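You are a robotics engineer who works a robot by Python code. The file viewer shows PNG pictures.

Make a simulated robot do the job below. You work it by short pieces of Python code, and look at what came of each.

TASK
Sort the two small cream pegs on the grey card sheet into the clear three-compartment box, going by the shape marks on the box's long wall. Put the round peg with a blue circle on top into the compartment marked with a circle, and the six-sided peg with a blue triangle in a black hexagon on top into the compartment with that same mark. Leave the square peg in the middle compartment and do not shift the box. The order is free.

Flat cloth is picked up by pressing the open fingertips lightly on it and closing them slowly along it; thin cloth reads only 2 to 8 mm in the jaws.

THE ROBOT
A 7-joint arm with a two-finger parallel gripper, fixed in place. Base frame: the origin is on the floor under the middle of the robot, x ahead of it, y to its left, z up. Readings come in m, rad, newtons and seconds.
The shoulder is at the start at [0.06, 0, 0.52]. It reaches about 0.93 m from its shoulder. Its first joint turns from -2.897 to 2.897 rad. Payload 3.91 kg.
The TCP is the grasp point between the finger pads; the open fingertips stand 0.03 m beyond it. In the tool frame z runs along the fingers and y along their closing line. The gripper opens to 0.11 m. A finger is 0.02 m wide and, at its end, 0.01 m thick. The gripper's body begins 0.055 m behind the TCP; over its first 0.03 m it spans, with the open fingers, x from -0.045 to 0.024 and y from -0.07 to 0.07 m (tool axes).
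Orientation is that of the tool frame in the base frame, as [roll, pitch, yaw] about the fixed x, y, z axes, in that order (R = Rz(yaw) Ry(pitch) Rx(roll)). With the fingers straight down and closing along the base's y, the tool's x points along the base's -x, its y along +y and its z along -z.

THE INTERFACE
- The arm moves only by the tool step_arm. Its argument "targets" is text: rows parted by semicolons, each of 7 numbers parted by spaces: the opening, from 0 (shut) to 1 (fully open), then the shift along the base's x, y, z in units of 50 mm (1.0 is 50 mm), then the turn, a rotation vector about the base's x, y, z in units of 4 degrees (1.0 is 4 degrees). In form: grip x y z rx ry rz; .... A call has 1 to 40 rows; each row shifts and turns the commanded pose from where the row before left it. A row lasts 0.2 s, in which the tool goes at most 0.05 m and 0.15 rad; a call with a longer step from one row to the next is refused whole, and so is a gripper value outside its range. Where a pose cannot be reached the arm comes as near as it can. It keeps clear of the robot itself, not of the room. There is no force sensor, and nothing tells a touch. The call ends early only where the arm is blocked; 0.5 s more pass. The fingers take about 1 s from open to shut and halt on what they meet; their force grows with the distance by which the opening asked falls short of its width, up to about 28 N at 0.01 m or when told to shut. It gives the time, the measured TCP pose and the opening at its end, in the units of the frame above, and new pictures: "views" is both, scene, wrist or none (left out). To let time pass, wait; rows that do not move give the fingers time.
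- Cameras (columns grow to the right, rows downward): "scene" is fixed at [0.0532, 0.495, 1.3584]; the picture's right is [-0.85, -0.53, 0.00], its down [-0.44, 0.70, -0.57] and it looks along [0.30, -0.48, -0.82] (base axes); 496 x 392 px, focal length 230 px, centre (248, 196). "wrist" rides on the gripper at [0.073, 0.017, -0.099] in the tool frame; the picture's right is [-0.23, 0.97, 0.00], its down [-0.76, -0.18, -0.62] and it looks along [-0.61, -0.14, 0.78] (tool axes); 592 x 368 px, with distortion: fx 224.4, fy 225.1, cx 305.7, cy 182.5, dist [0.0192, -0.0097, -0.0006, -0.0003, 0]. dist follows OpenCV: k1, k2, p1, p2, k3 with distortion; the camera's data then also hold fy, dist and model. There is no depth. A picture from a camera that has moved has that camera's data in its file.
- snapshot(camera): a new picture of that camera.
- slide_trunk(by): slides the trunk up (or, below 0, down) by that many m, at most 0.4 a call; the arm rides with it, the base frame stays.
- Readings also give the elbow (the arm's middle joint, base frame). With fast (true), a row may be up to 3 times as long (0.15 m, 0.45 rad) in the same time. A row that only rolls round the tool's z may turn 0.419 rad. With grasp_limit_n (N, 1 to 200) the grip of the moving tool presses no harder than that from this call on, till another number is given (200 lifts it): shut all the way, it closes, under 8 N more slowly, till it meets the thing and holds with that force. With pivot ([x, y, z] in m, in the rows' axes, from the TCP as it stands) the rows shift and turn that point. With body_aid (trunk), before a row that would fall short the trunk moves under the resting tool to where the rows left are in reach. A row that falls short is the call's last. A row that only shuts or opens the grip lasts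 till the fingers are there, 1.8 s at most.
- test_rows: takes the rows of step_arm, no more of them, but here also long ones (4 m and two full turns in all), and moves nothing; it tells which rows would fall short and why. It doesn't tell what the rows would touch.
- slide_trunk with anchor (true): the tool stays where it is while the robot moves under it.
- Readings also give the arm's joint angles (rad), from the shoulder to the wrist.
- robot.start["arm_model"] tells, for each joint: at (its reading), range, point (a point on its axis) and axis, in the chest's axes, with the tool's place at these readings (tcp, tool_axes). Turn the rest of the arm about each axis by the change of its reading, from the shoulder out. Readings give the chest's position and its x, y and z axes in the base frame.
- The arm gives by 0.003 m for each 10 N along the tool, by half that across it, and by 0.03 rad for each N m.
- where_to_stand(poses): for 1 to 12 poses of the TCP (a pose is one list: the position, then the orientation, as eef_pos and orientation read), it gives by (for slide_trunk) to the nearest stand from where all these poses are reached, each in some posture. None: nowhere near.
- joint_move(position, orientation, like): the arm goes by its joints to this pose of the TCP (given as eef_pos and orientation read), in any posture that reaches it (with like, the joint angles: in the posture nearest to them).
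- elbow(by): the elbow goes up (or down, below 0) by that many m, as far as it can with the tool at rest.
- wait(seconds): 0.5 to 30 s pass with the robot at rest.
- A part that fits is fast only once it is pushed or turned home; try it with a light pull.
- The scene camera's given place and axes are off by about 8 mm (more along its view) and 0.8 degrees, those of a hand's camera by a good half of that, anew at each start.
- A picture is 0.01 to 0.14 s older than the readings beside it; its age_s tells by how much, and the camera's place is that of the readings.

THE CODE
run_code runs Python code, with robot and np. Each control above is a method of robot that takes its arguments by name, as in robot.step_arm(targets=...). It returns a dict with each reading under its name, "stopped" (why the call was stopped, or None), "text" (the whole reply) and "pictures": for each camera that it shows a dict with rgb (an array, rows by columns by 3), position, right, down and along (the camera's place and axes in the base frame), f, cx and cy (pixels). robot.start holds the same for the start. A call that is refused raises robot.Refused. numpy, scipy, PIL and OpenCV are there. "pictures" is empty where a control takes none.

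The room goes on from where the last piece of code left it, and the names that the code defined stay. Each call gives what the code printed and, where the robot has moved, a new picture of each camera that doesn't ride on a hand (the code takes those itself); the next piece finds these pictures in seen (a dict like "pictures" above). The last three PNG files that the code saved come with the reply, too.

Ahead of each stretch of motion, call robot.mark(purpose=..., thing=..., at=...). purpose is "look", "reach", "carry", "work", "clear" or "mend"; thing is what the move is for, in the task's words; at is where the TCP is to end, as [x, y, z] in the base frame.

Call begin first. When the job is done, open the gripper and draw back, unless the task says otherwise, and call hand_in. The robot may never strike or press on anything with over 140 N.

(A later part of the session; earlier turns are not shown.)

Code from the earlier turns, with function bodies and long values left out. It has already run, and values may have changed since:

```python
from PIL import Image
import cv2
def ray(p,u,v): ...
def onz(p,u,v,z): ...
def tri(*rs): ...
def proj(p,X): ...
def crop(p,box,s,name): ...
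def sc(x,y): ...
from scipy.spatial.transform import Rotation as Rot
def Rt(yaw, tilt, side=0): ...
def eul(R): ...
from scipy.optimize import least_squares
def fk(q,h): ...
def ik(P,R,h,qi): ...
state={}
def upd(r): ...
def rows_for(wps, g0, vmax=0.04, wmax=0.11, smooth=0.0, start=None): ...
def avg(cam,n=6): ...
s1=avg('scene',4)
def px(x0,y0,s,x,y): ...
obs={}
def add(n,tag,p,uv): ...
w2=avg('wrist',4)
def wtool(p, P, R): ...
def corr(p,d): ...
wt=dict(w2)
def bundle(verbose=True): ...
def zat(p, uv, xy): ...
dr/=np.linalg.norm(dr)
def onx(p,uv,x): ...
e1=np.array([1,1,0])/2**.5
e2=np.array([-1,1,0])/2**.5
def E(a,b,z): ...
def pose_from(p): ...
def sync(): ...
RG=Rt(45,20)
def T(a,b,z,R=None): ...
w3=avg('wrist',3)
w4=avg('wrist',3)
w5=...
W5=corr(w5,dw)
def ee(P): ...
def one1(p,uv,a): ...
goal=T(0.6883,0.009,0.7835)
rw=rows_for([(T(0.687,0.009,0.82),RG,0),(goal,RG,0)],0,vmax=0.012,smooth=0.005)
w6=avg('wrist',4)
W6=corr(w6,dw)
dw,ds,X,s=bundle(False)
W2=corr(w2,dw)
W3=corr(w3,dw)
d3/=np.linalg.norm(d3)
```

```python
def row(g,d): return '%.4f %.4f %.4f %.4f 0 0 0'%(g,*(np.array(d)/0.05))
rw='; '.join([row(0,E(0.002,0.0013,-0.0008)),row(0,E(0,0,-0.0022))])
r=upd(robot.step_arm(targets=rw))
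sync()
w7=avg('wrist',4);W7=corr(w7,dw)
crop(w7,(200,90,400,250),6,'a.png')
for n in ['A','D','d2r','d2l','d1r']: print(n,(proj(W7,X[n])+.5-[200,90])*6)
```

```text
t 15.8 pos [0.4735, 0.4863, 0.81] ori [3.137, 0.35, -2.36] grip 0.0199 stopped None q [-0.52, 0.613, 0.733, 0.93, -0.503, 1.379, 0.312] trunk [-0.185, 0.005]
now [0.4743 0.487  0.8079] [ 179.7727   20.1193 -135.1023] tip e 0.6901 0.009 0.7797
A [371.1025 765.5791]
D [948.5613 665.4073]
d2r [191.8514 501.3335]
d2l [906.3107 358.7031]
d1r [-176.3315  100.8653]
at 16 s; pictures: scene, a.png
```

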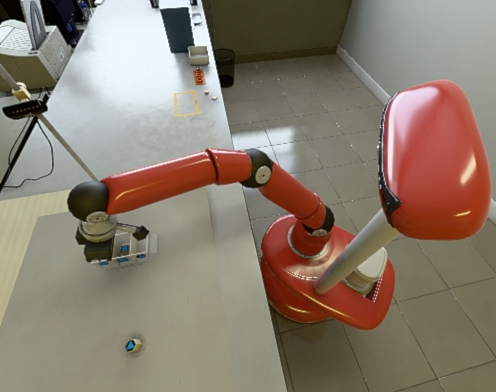

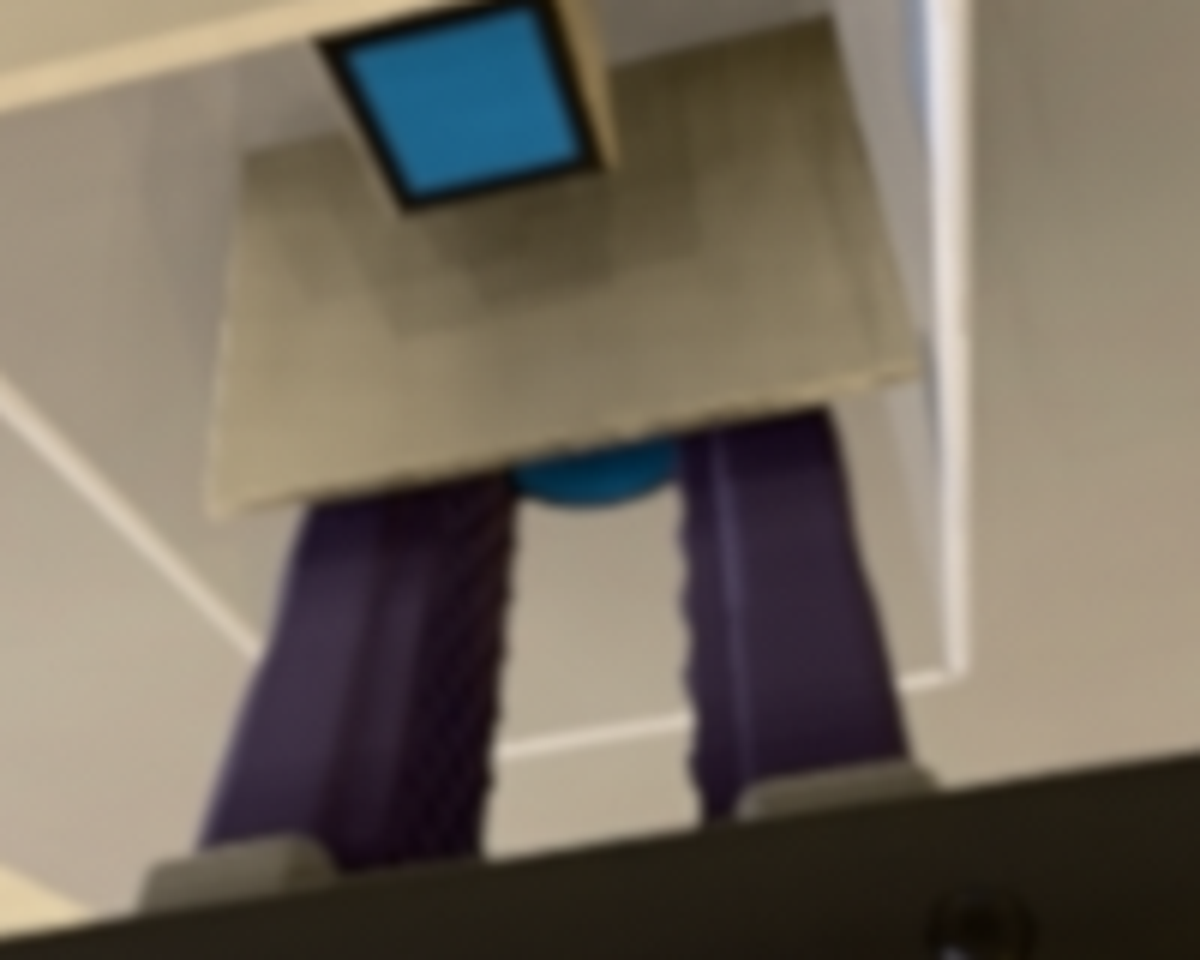

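```python
goal=T(0.684,0.009,0.838)
robot.mark(purpose='clear',thing='round peg',at=goal.round(4).tolist())
g=0.236
state['P']=(state['P']+np.array(state['r']['eef_pos']))/2
rw=row(g,[0,0,0])+'; '+row(g,[0,0,0])+'; '+rows_for([(T(0.688,0.009,0.805),RG,g),(goal,RG,g)],g,vmax=0.016,smooth=0.005)
r=upd(robot.step_arm(targets=rw))
sync()
w8=avg('wrist',4);W8=corr(w8,dw)
crop(w8,(200,20,400,200),6,'a.png')
for n in ['A','D','d2r','d2l','d1r']: print(n,(proj(W8,X[n])+.5-[200,20])*6)
```

```text
t 18.0 pos [0.47, 0.4823, 0.868] ori [-3.137, 0.343, -2.356] grip 0.0257 stopped None q [-0.635, 0.665, 0.702, 0.623, -0.536, 1.609, 0.246] trunk [-0.185, 0.005]
now [0.4706 0.4832 0.8682] [-179.8248   19.749  -135.0069] tip e 0.6845 0.0088 0.84
A [398.7107 792.0379]
D [856.5338 694.377 ]
d2r [267.9686 509.5721]
d2l [805.0196 377.6594]
d1r [ 40.6869 101.2852]
at 18 s; pictures: scene, a.png
```

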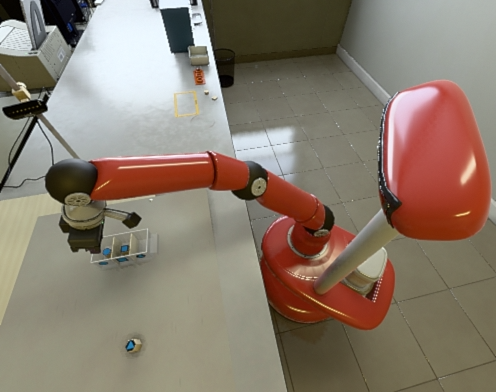

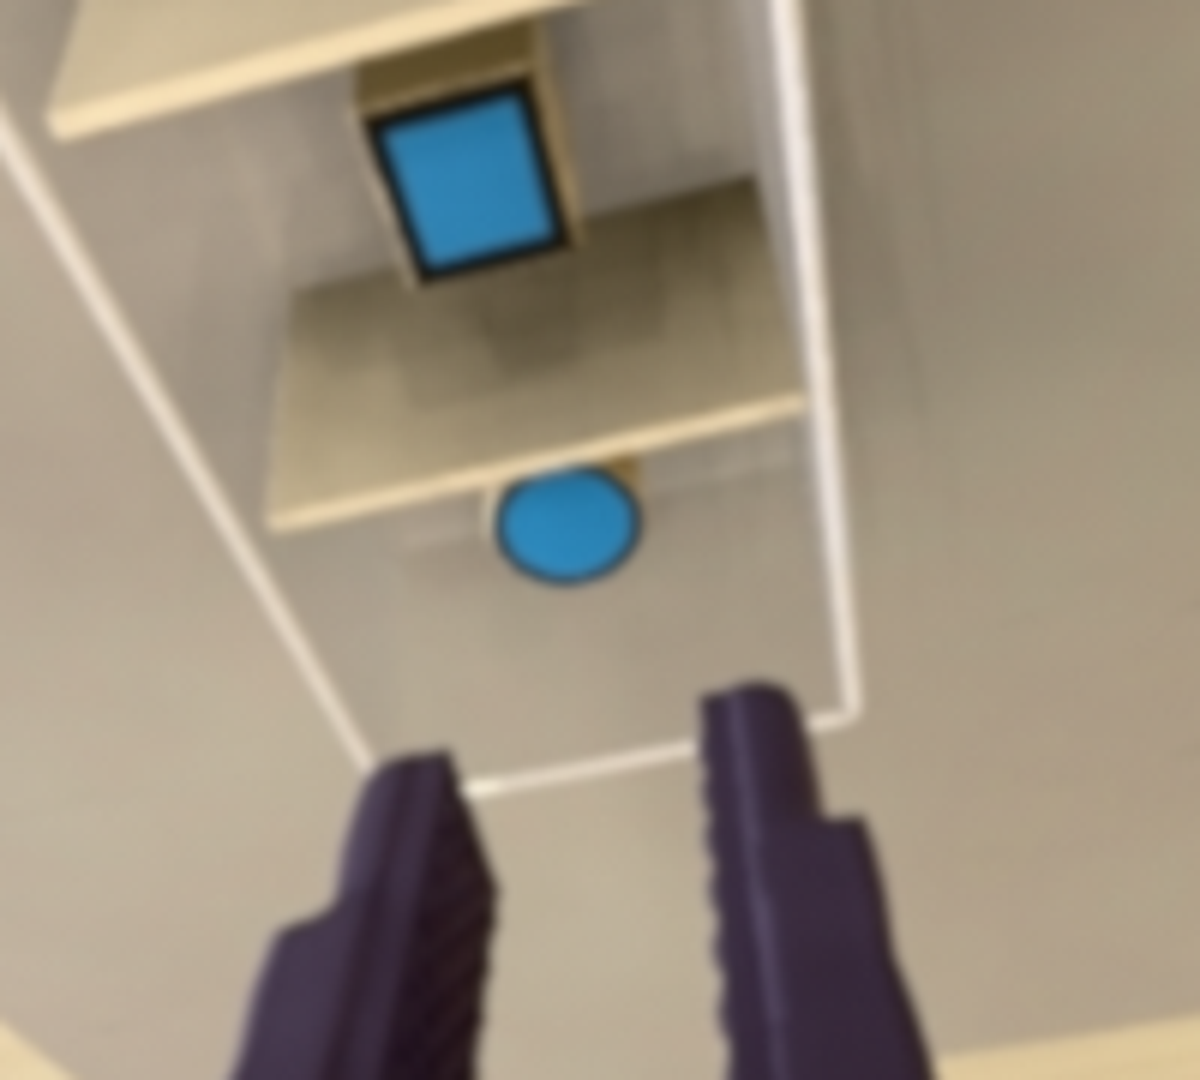

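```python
goal=T(0.6143,0.2297,0.776)
rw=rows_for([(T(0.635,0.13,0.838),RG,0.42),(T(0.609,0.2297,0.822),RG,0.42),(T(0.612,0.2297,0.797),RG,0.42),(goal,RG,0.42)],0.236,vmax=0.028,smooth=0.012)
t=robot.test_rows(targets=rw)['text'];print(t)
pp=state['P']+0.03*RG[:,2]
for x in rw.split(';'):
    pp=pp+np.array(x.split()[1:4],float)*0.05;print(ee(pp))
```

```text
every row is in reach
[0.6813 0.017  0.8399]
[0.6742 0.0345 0.8396]
[0.6646 0.0577 0.8392]
[0.6551 0.081  0.8388]
[0.6456 0.1042 0.8384]
[0.6363 0.1275 0.8377]
[0.6294 0.1514 0.8346]
[0.6231 0.1755 0.8307]
[0.6169 0.1995 0.8268]
[0.6109 0.2227 0.8222]
[0.6112 0.2297 0.8035]
[0.6133 0.2297 0.7847]
[0.6143 0.2297 0.776 ]
at 18 s; pictures: scene
```

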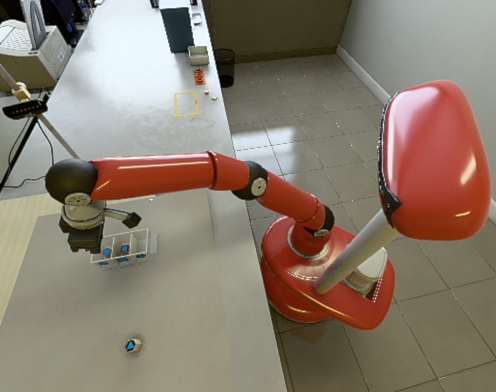

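```python
robot.mark(purpose='reach',thing='six-sided peg',at=goal.round(4).tolist())
r=upd(robot.step_arm(targets=rw))
sync()
w9=avg('wrist',3);W9=corr(w9,dw)
print((proj(W9,X['hex'])+.5-[220,90])*6)
crop(w9,(220,90,400,250),6,'a.png')
```

```text
t 21.1 pos [0.2644, 0.589, 0.8012] ori [3.139, 0.345, -2.359] grip 0.0459 stopped None q [-0.923, 0.576, 0.702, 1.009, -0.588, 1.403, 0.73] trunk [-0.185, 0.005]
now [0.2647 0.5871 0.8011] [-179.9778   19.793  -135.1062] tip e 0.6124 0.2279 0.7728
[494.6193 496.0893]
at 21 s; pictures: scene, a.png
```

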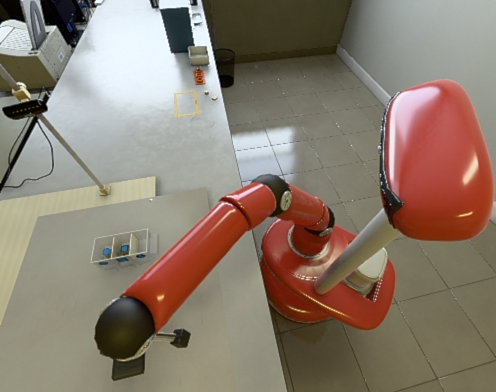

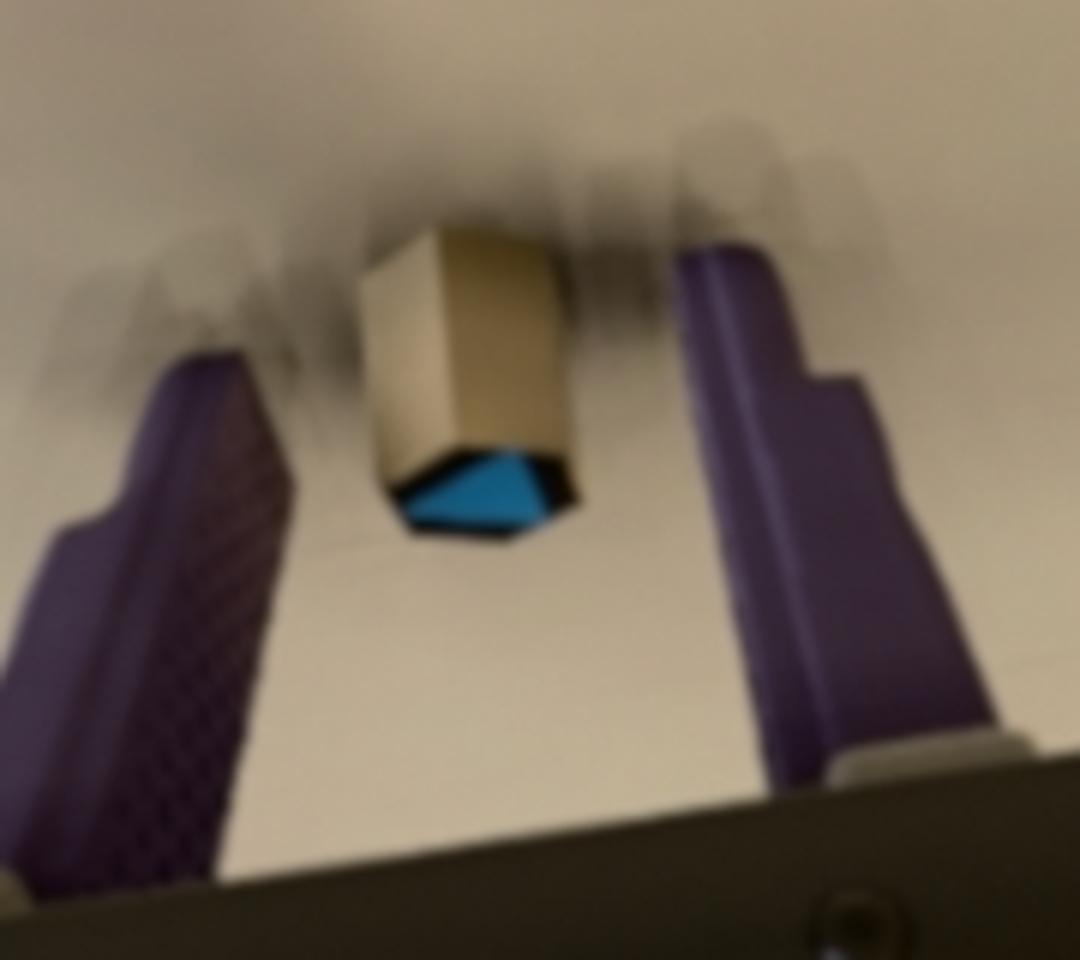

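```python
robot.mark(purpose='reach',thing='six-sided peg',at=T(0.6143,0.2287,0.7772).round(4).tolist())
rw=row(0.33,E(0.0015,0.0003,0.0043))+'; '+row(0.3,[0,0,0])+'; '+row(0,[0,0,0])
r=upd(robot.step_arm(targets=rw,grasp_limit_n=14))
sync()
w10=avg('wrist',3);W10=corr(w10,dw)
print((proj(W10,X['hex'])+.5-[220,90])*6)
crop(w10,(220,90,400,250),6,'a.png')
```

```text
t 22.9 pos [0.2641, 0.5903, 0.8068] ori [-3.14, 0.344, -2.35] grip 0.0194 stopped None q [-0.932, 0.583, 0.7, 0.983, -0.592, 1.417, 0.714] trunk [-0.185, 0.005]
now [0.266  0.5898 0.8062] [-179.8275   19.8433 -134.4927] tip e 0.6154 0.229 0.778
[475.2226 441.4387]
at 23 s; pictures: scene, a.png
```

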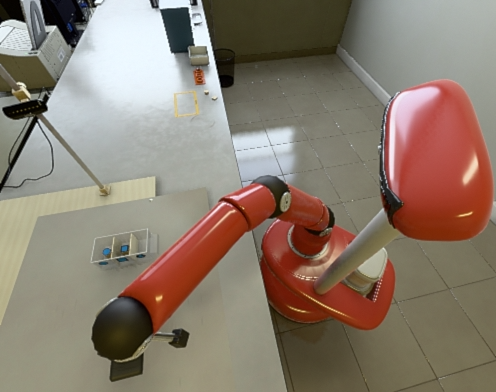

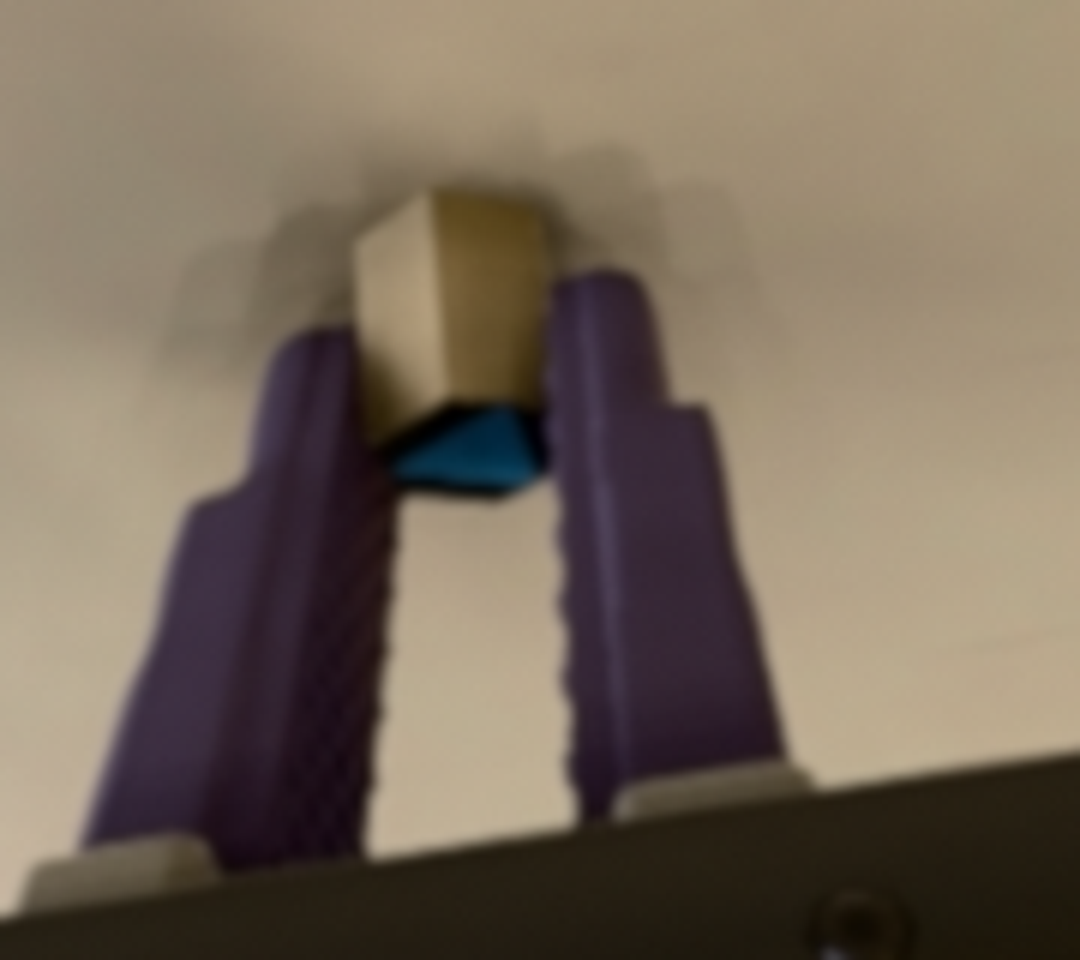

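```python
S2=corr(avg('scene',4),ds)
im=S2['rgb'].astype(float)
def blob(im,uv,rad=5):
    u,v=np.round(uv).astype(int);sub=im[v-rad:v+rad+1,u-rad:u+rad+1];w=np.clip(sub[...,2]-sub[...,0]-30,0,None)
    yy,xx=np.mgrid[v-rad:v+rad+1,u-rad:u+rad+1];return np.array([(xx*w).sum(),(yy*w).sum()])/w.sum()
uv=blob(im,proj(S2,E(0.685,0.009,0.792)));print(uv)
Xr,e=tri(ray(S2,*uv),ray(W8,*px(200,20,6,568,523)));print('round in box',ee(Xr),e,ee(one1(W8,px(200,20,6,568,523),0.6845)))
state['P']=(state['P']+np.array(state['r']['eef_pos']))/2
goal=T(0.602,0.0097,0.847)
rw=rows_for([(T(0.612,0.222,0.822),RG,0),(T(0.604,0.12,0.851),RG,0),(goal,RG,0)],0,vmax=0.028,smooth=0.015)
t=robot.test_rows(targets=rw)['text'];print(t)
if 'every row is in reach' in t:
    robot.mark(purpose='carry',thing='six-sided peg',at=T(0.6045,0.0097,0.781).round(4).tolist())
    r=upd(robot.step_arm(targets=rw))
    sync()
    w11=avg('wrist',4);W11=corr(w11,dw)
    crop(w11,(200,40,400,230),6,'a.png')
    for n in ['A','B','C','D','d1r','d1l','d2r','d2l']: print(n,(proj(W11,X[n])+.5-[200,40])*6)
```

```text
[105.9925 251.196 ]
round in box [0.6841 0.0087 0.7934] [np.float64(0.0005979279967388813), np.float64(0.000597927996738747)] [0.6845 0.0084 0.7937]
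every row is in reach
t 25.6 pos [0.4127, 0.4279, 0.8792] ori [3.137, 0.346, -2.361] grip 0.0189 stopped None q [-0.414, 0.367, 0.744, 1.094, -0.342, 1.429, 0.29] trunk [-0.185, 0.005]
now [0.4132 0.4277 0.8788] [ 179.511    19.9813 -135.3118] tip e 0.6049 0.0104 0.8506
A [540.6043 894.5672]
B [227.1206 327.4472]
C [791.4893 185.0447]
D [869.1657 830.6571]
d1r [371.1031 553.114 ]
d1l [809.7663 453.2731]
d2r [470.8081 734.5343]
d2l [835.9824 659.0978]
at 26 s; pictures: scene, a.png
```

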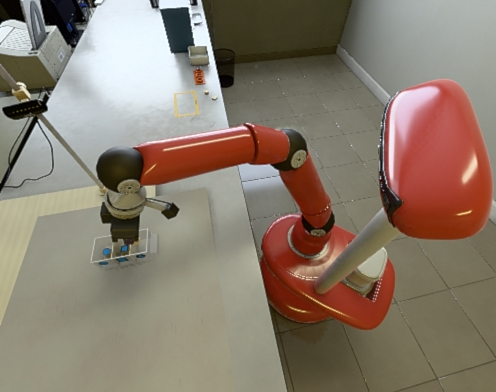

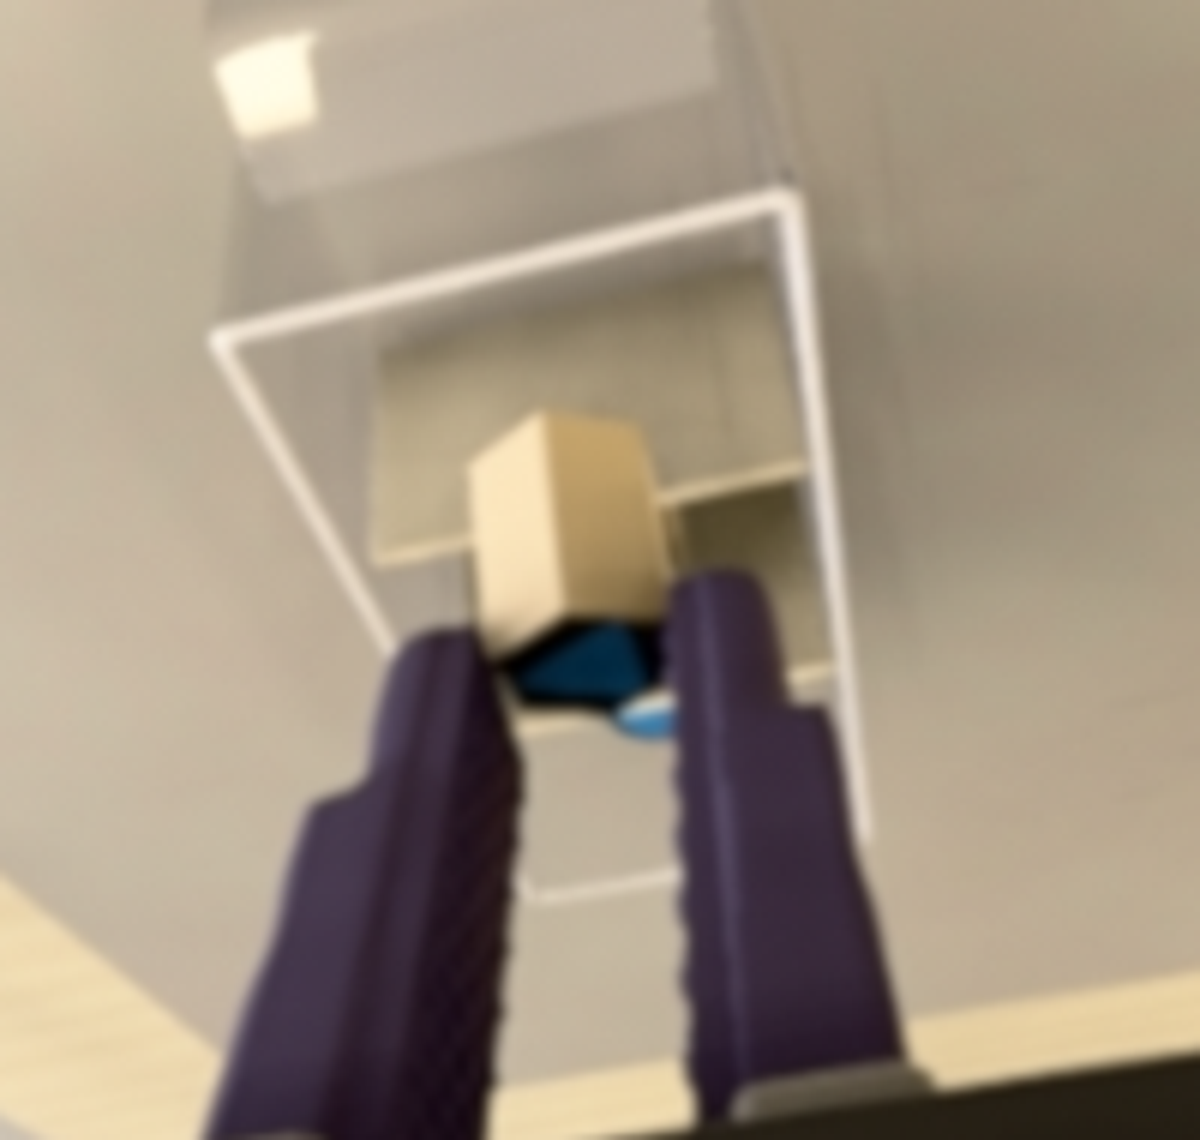

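```python
WT=corr(wt,dw)
def fitpeg(pts,R_=0.0118,h=0.03,free=False):
    # peg frame: a forward, b left, up ; tool frame via nominal lean
    def f(x):
        Rr=RG.T@Rot.from_euler('z',45,degrees=True).as_matrix()@Rot.from_euler('y',x[2]).as_matrix()
        c=RG.T@E(x[0],0,x[1])+[0,x[3],0.03]
        rr=x[4] if free else R_;hh=x[5] if free else h
        res=[(proj(WT,c+Rr@np.array([rr*k*np.cos(np.radians(a)),rr*k*np.sin(np.radians(a)),-hh*b]))-uv) for a,b,k,uv in pts]
        return np.r_[np.concatenate(res),x[3]/0.0005,(x[4]-R_)/0.002,(x[5]-h)/0.001]
    s=least_squares(f,[0,0.01,0,0,R_,h],x_scale=0.01);print('top rel tip (fwd,up), pitch deg',s.x[:2],np.degrees(s.x[2]),s.x[3:],s.fun.round(1));return s.x
p10=[(180,1,1,px(220,90,6,432,190)),(240,1,1,px(220,90,6,356,243)),(120,1,1,px(220,90,6,541,203)),(180,0,1,px(220,90,6,450,400)),(0,0,0.92,px(220,90,6,497,501))]
x=fitpeg(p10,free=True)
p11=[(180,1,1,px(200,40,6,542,412)),(240,1,1,px(200,40,6,470,465)),(120,1,1,px(200,40,6,638,422)),(180,0,1,px(200,40,6,565,616)),(0,0,0.92,px(200,40,6,612,713))]
fitpeg(p11,x[4],x[5]);
w12=robot.snapshot(camera='wrist')['pictures']['wrist']
a=np.hstack([w10['rgb'][95:195,260:340],w11['rgb'][95:195,260:340],w12['rgb'][95:195,260:340]])
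Image.fromarray(a).resize((a.shape[1]*6,a.shape[0]*6),Image.BICUBIC).save('a.png')
```

```text
top rel tip (fwd,up), pitch deg [0.0027 0.009 ] 4.7048346457584564 [-0.0005  0.0121  0.0286] [ 0.2 -0.7  0.6 -0.3 -0.9 -0.2  0.5 -0.1  0.8  1.1 -0.9  0.1 -1.4]
top rel tip (fwd,up), pitch deg [ 0.0035 -0.0038] 8.809438217756808 [-0.0007  0.0121  0.0286] [ 0.3 -0.8  0.4 -0.6  0.8 -0.   0.3  0.1  0.1  1.  -1.4  0.   0. ]
at 26 s; pictures: a.png
```

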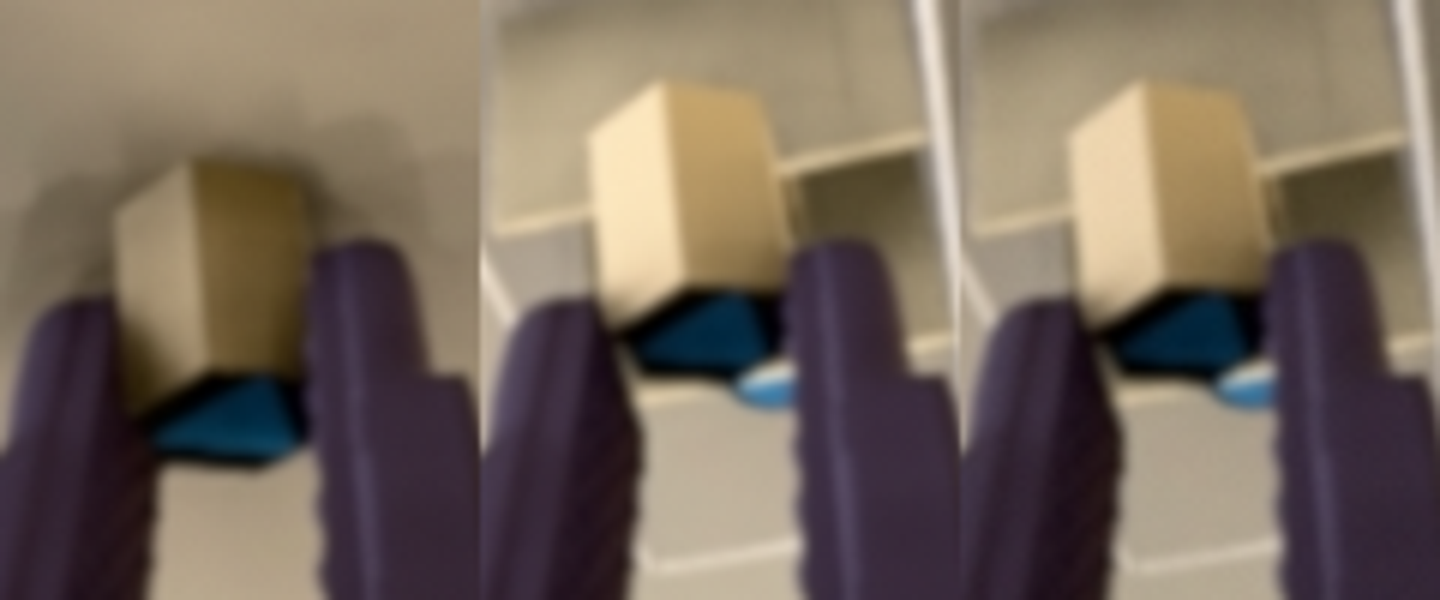

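```python
state['P']=(state['P']+np.array(state['r']['eef_pos']))/2
goal=T(0.6015,0.0097,0.7945)
robot.mark(purpose='carry',thing='six-sided peg',at=goal.round(4).tolist())
rw=rows_for([(T(0.602,0.0097,0.838),RG,0),(goal,RG,0)],0,vmax=0.012,smooth=0.005)
r=upd(robot.step_arm(targets=rw))
sync()
w13=avg('wrist',4);W13=corr(w13,dw)
crop(w13,(200,70,400,240),6,'a.png')
for n in ['A','B','C','D','d1r','d1l','d1lb']: print(n,(proj(W13,X[n])+.5-[200,70])*6)
```

```text
t 27.2 pos [0.4099, 0.4234, 0.8219] ori [-3.135, 0.357, -2.359] grip 0.0193 stopped None q [-0.356, 0.311, 0.735, 1.339, -0.314, 1.227, 0.302] trunk [-0.185, 0.005]
now [0.4093 0.4242 0.821 ] [-179.7284   20.5165 -134.9922] tip e 0.5999 0.0104 0.7929
A [ 563.2378 1011.216 ]
B [205.0119 601.4163]
C [899.8663 467.4457]
D [932.3517 956.8581]
d1r [377.75   744.6112]
d1l [893.1086 657.8462]
d1lb [834.4671 370.1398]
at 28 s; pictures: scene, a.png
```

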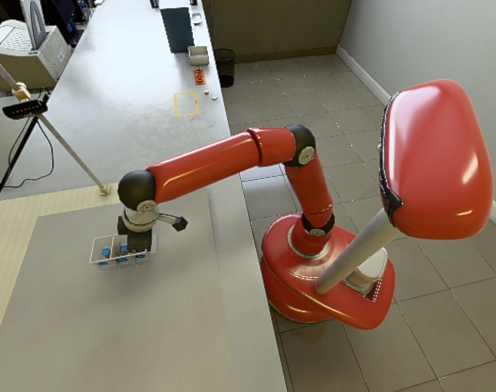

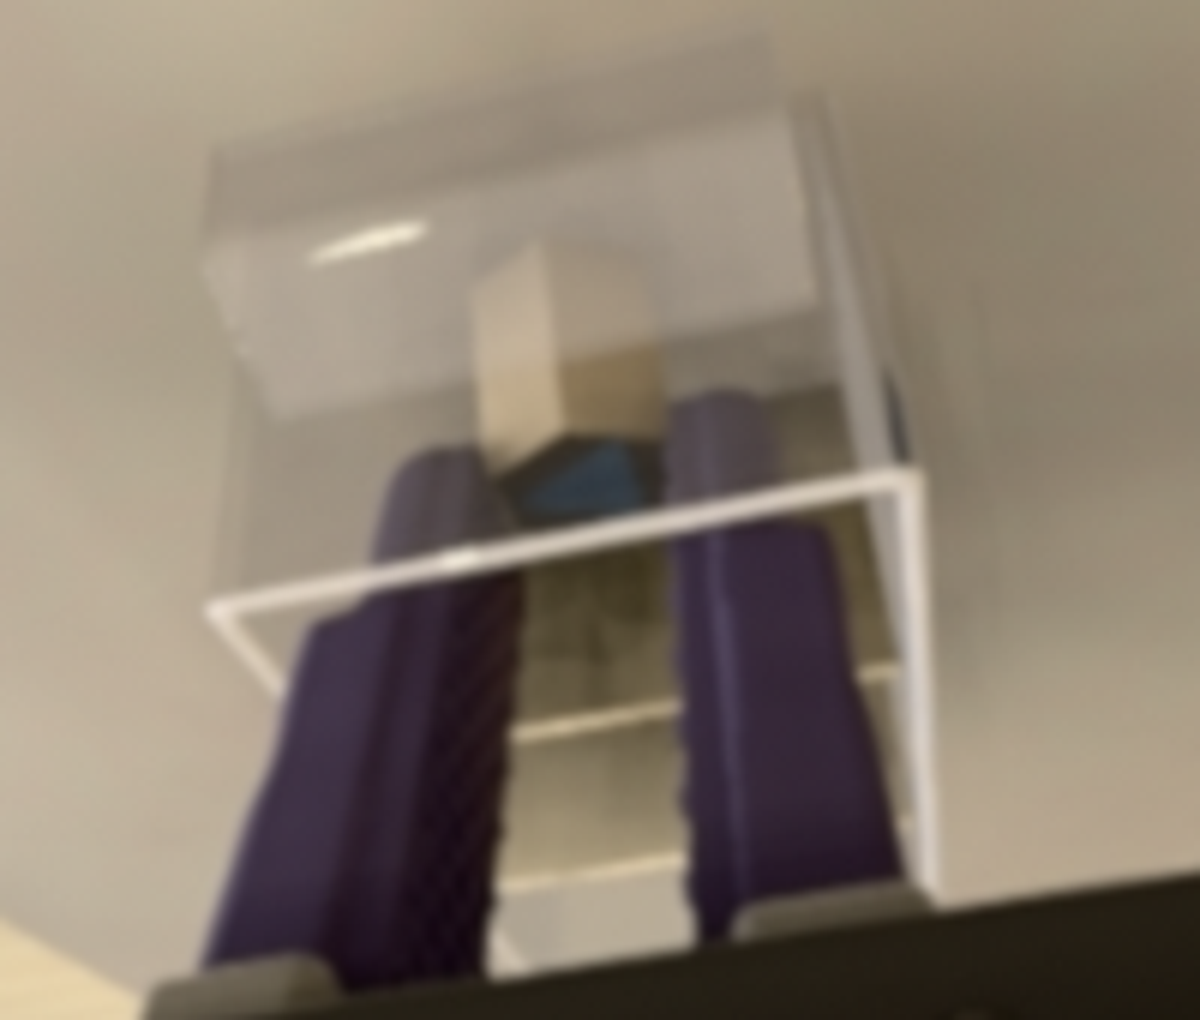

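```python
print(ee(onz(W13,*px(200,70,6,538,240),0.764)),ee(onz(W13,*px(200,70,6,565,430),0.7935)))
print('on sheet, for comparison',ee(onz(W10,*px(220,90,6,432,190),0.7605)),ee(onz(W10,*px(220,90,6,450,400),0.790)))
p13=[(180,1,1,px(200,70,6,538,240)),(240,1,1,px(200,70,6,472,293)),(180,0,1,px(200,70,6,565,430))]
fitpeg(p13,x[4],x[5]);
crop(w13,(262,95,325,170),14,'a.png')
```

```text
[0.5878 0.0087 0.764 ] [0.5876 0.0104 0.7935]
on sheet, for comparison [0.6033 0.2282 0.7605] [0.6037 0.2286 0.79  ]
top rel tip (fwd,up), pitch deg [-0.0017  0.0018] 2.1029903945347583 [-0.0002  0.0121  0.0286] [ 1.2 -0.8  0.1  0.3 -0.8  0.4 -0.3  0.   0. ]
at 28 s; pictures: a.png
```

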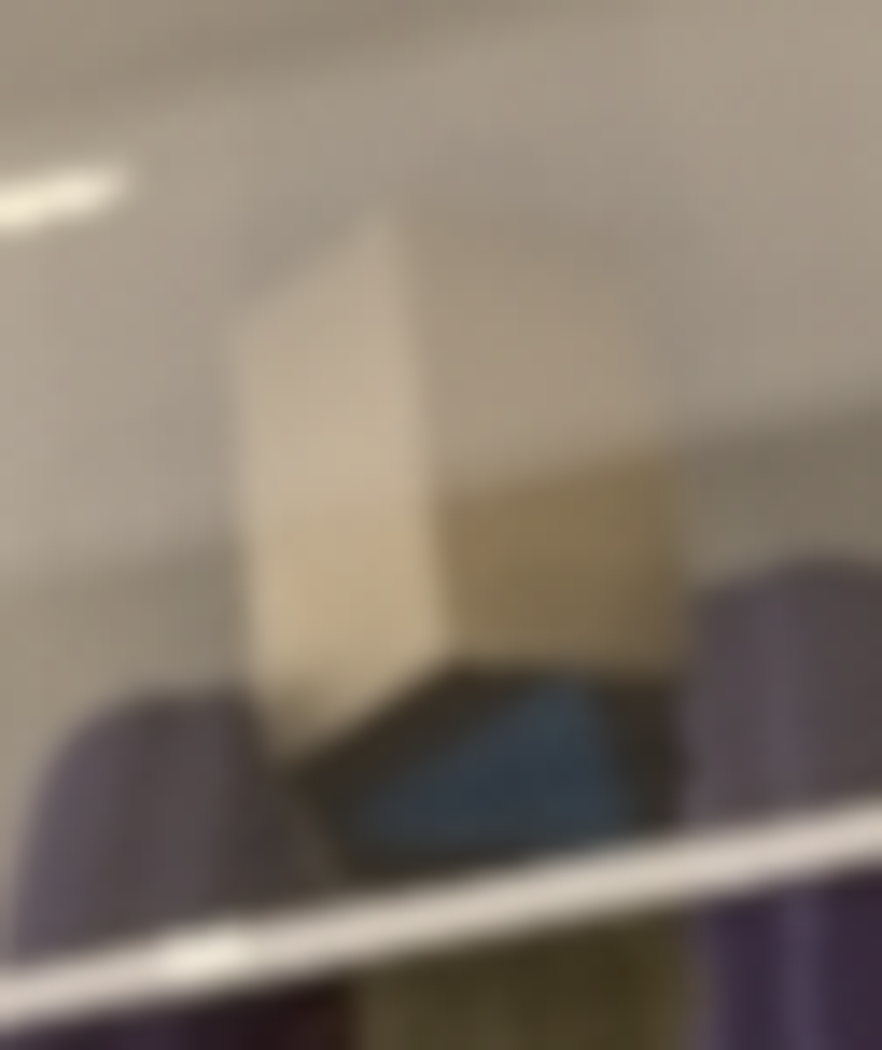

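```python
state['P']=(state['P']+np.array(state['r']['eef_pos']))/2
g=0.245
goal=T(0.52,0.0097,0.895)
robot.mark(purpose='clear',thing='six-sided peg',at=goal.round(4).tolist())
rw=row(g,[0,0,0])+'; '+row(g,[0,0,0])+'; '+rows_for([(T(0.599,0.0097,0.835),RG,g),(T(0.59,0.0097,0.858),RG,g),(goal,RG,1.0)],g,vmax=0.022,smooth=0.01)
t=robot.test_rows(targets=rw)['text'];print(t)
if 'every row is in reach' in t:
    r=upd(robot.step_arm(targets=rw))
    sync()
    w14=avg('wrist',4);W14=corr(w14,dw);s3=avg('scene',4)
    crop(w14,(220,90,400,240),6,'a.png')
    a=np.hstack([p_scene['rgb'][215:280,80:170],s3['rgb'][215:280,80:170]])
    Image.fromarray(a).resize((a.shape[1]*8,a.shape[0]*8),Image.BICUBIC).save('b.png')
    for n in ['A','B','C','D']: print(n,(proj(W14,X[n])+.5-[220,90])*6)
```

```text
every row is in reach
t 30.5 pos [0.3533, 0.3681, 0.9177] ori [-3.141, 0.343, -2.358] grip 0.1094 stopped None q [-0.274, 0.112, 0.737, 1.264, -0.148, 1.456, 0.202] trunk [-0.185, 0.005]
now [0.3537 0.3673 0.9192] [-179.9264   19.7588 -135.0122] tip e 0.52 0.0096 0.891
A [506.7749 622.1121]
B [354.8683 284.2819]
C [702.6076 210.8815]
D [748.8103 578.5249]
at 30 s; pictures: scene, a.png, b.png
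```

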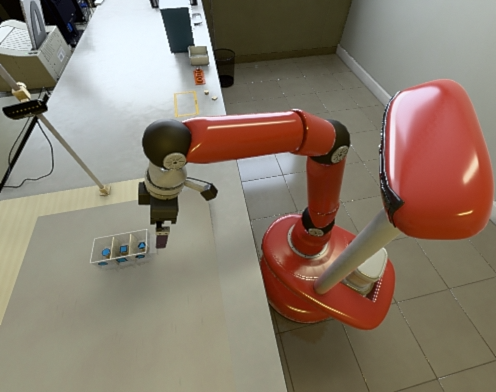

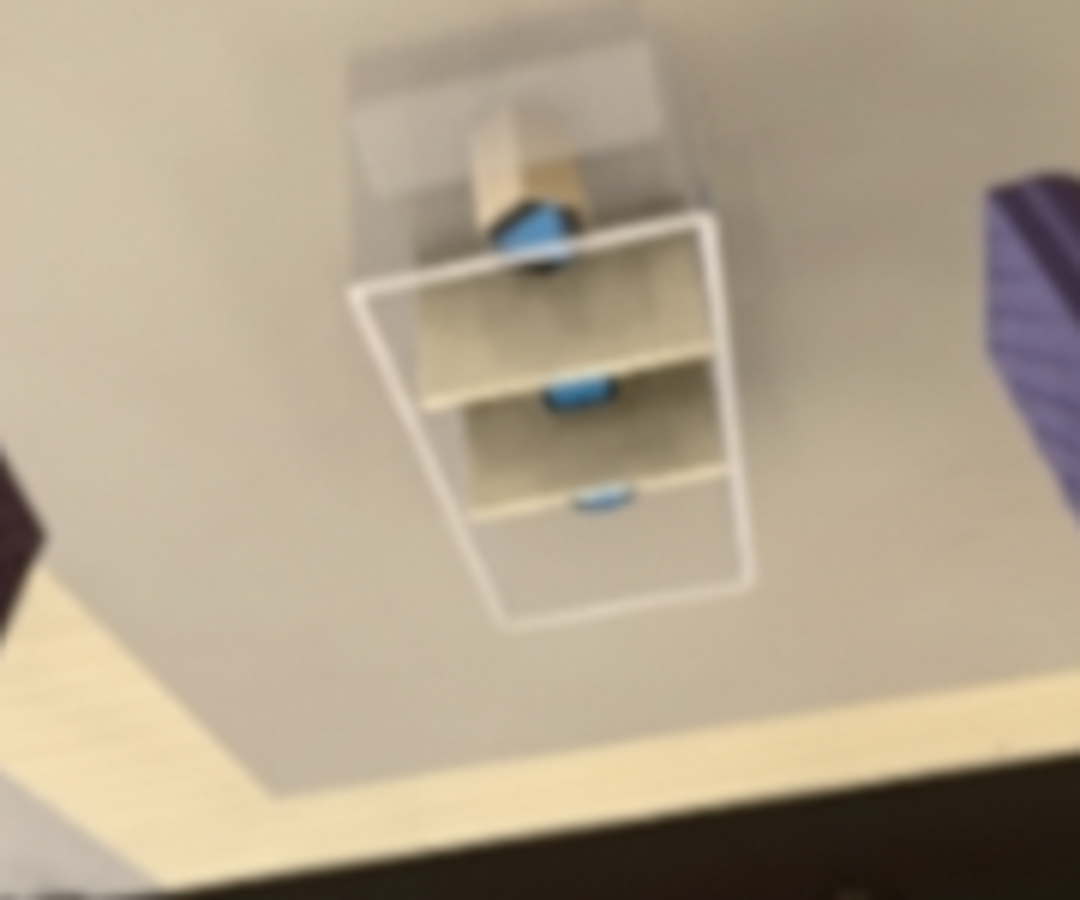

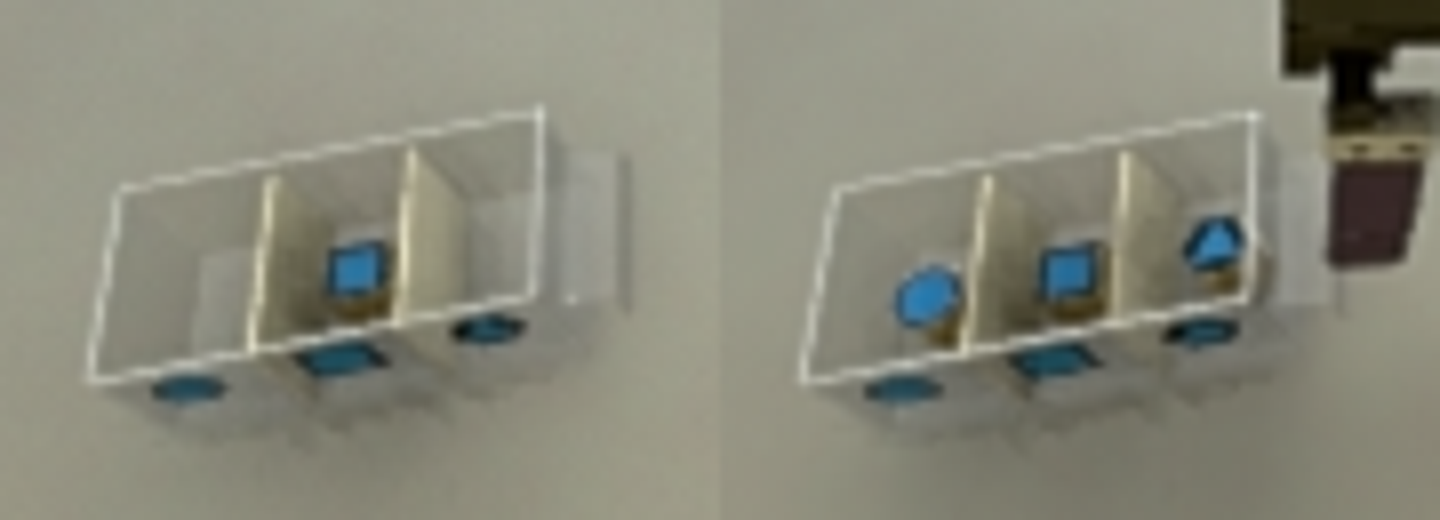

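```python
def shift(a,b,box):
    x0,y0,x1,y1=box
    A=cv2.cvtColor(a,cv2.COLOR_RGB2GRAY).astype(np.float32)[y0:y1,x0:x1];B=cv2.cvtColor(b,cv2.COLOR_RGB2GRAY).astype(np.float32)[y0:y1,x0:x1]
    M=np.eye(2,3,dtype=np.float32);cv2.findTransformECC(A,B,M,cv2.MOTION_TRANSLATION,(3,100,1e-6),None,1);return M[:,2]
for n,b in dict(marks=(95,256,135,268),sq=(119,243,130,256),pole=(95,182,115,200)).items():
    print(n,shift(p_scene['rgb'],s3['rgb'],b),'after round peg',shift(p_scene['rgb'],S2['rgb'],b))
d=shift(p_scene['rgb'],s3['rgb'],(119,243,130,256));S3=corr(s3,ds)
print(ee(onz(S3,124+d[0],249+d[1],0.793)-onz(S3,124,249,0.793)))
```

```text
marks [-0.6222  0.2206] after round peg [-0.2178 -0.189 ]
sq [-0.7257  0.3214] after round peg [-0.2003 -0.2376]
pole [0.0229 0.0084] after round peg [-0.0076  0.0029]
[0.0017 0.0005 0.    ]
at 30 s; pictures: none, as the robot has not moved
```

Request:
hand_in()

```text
Handed in.
```

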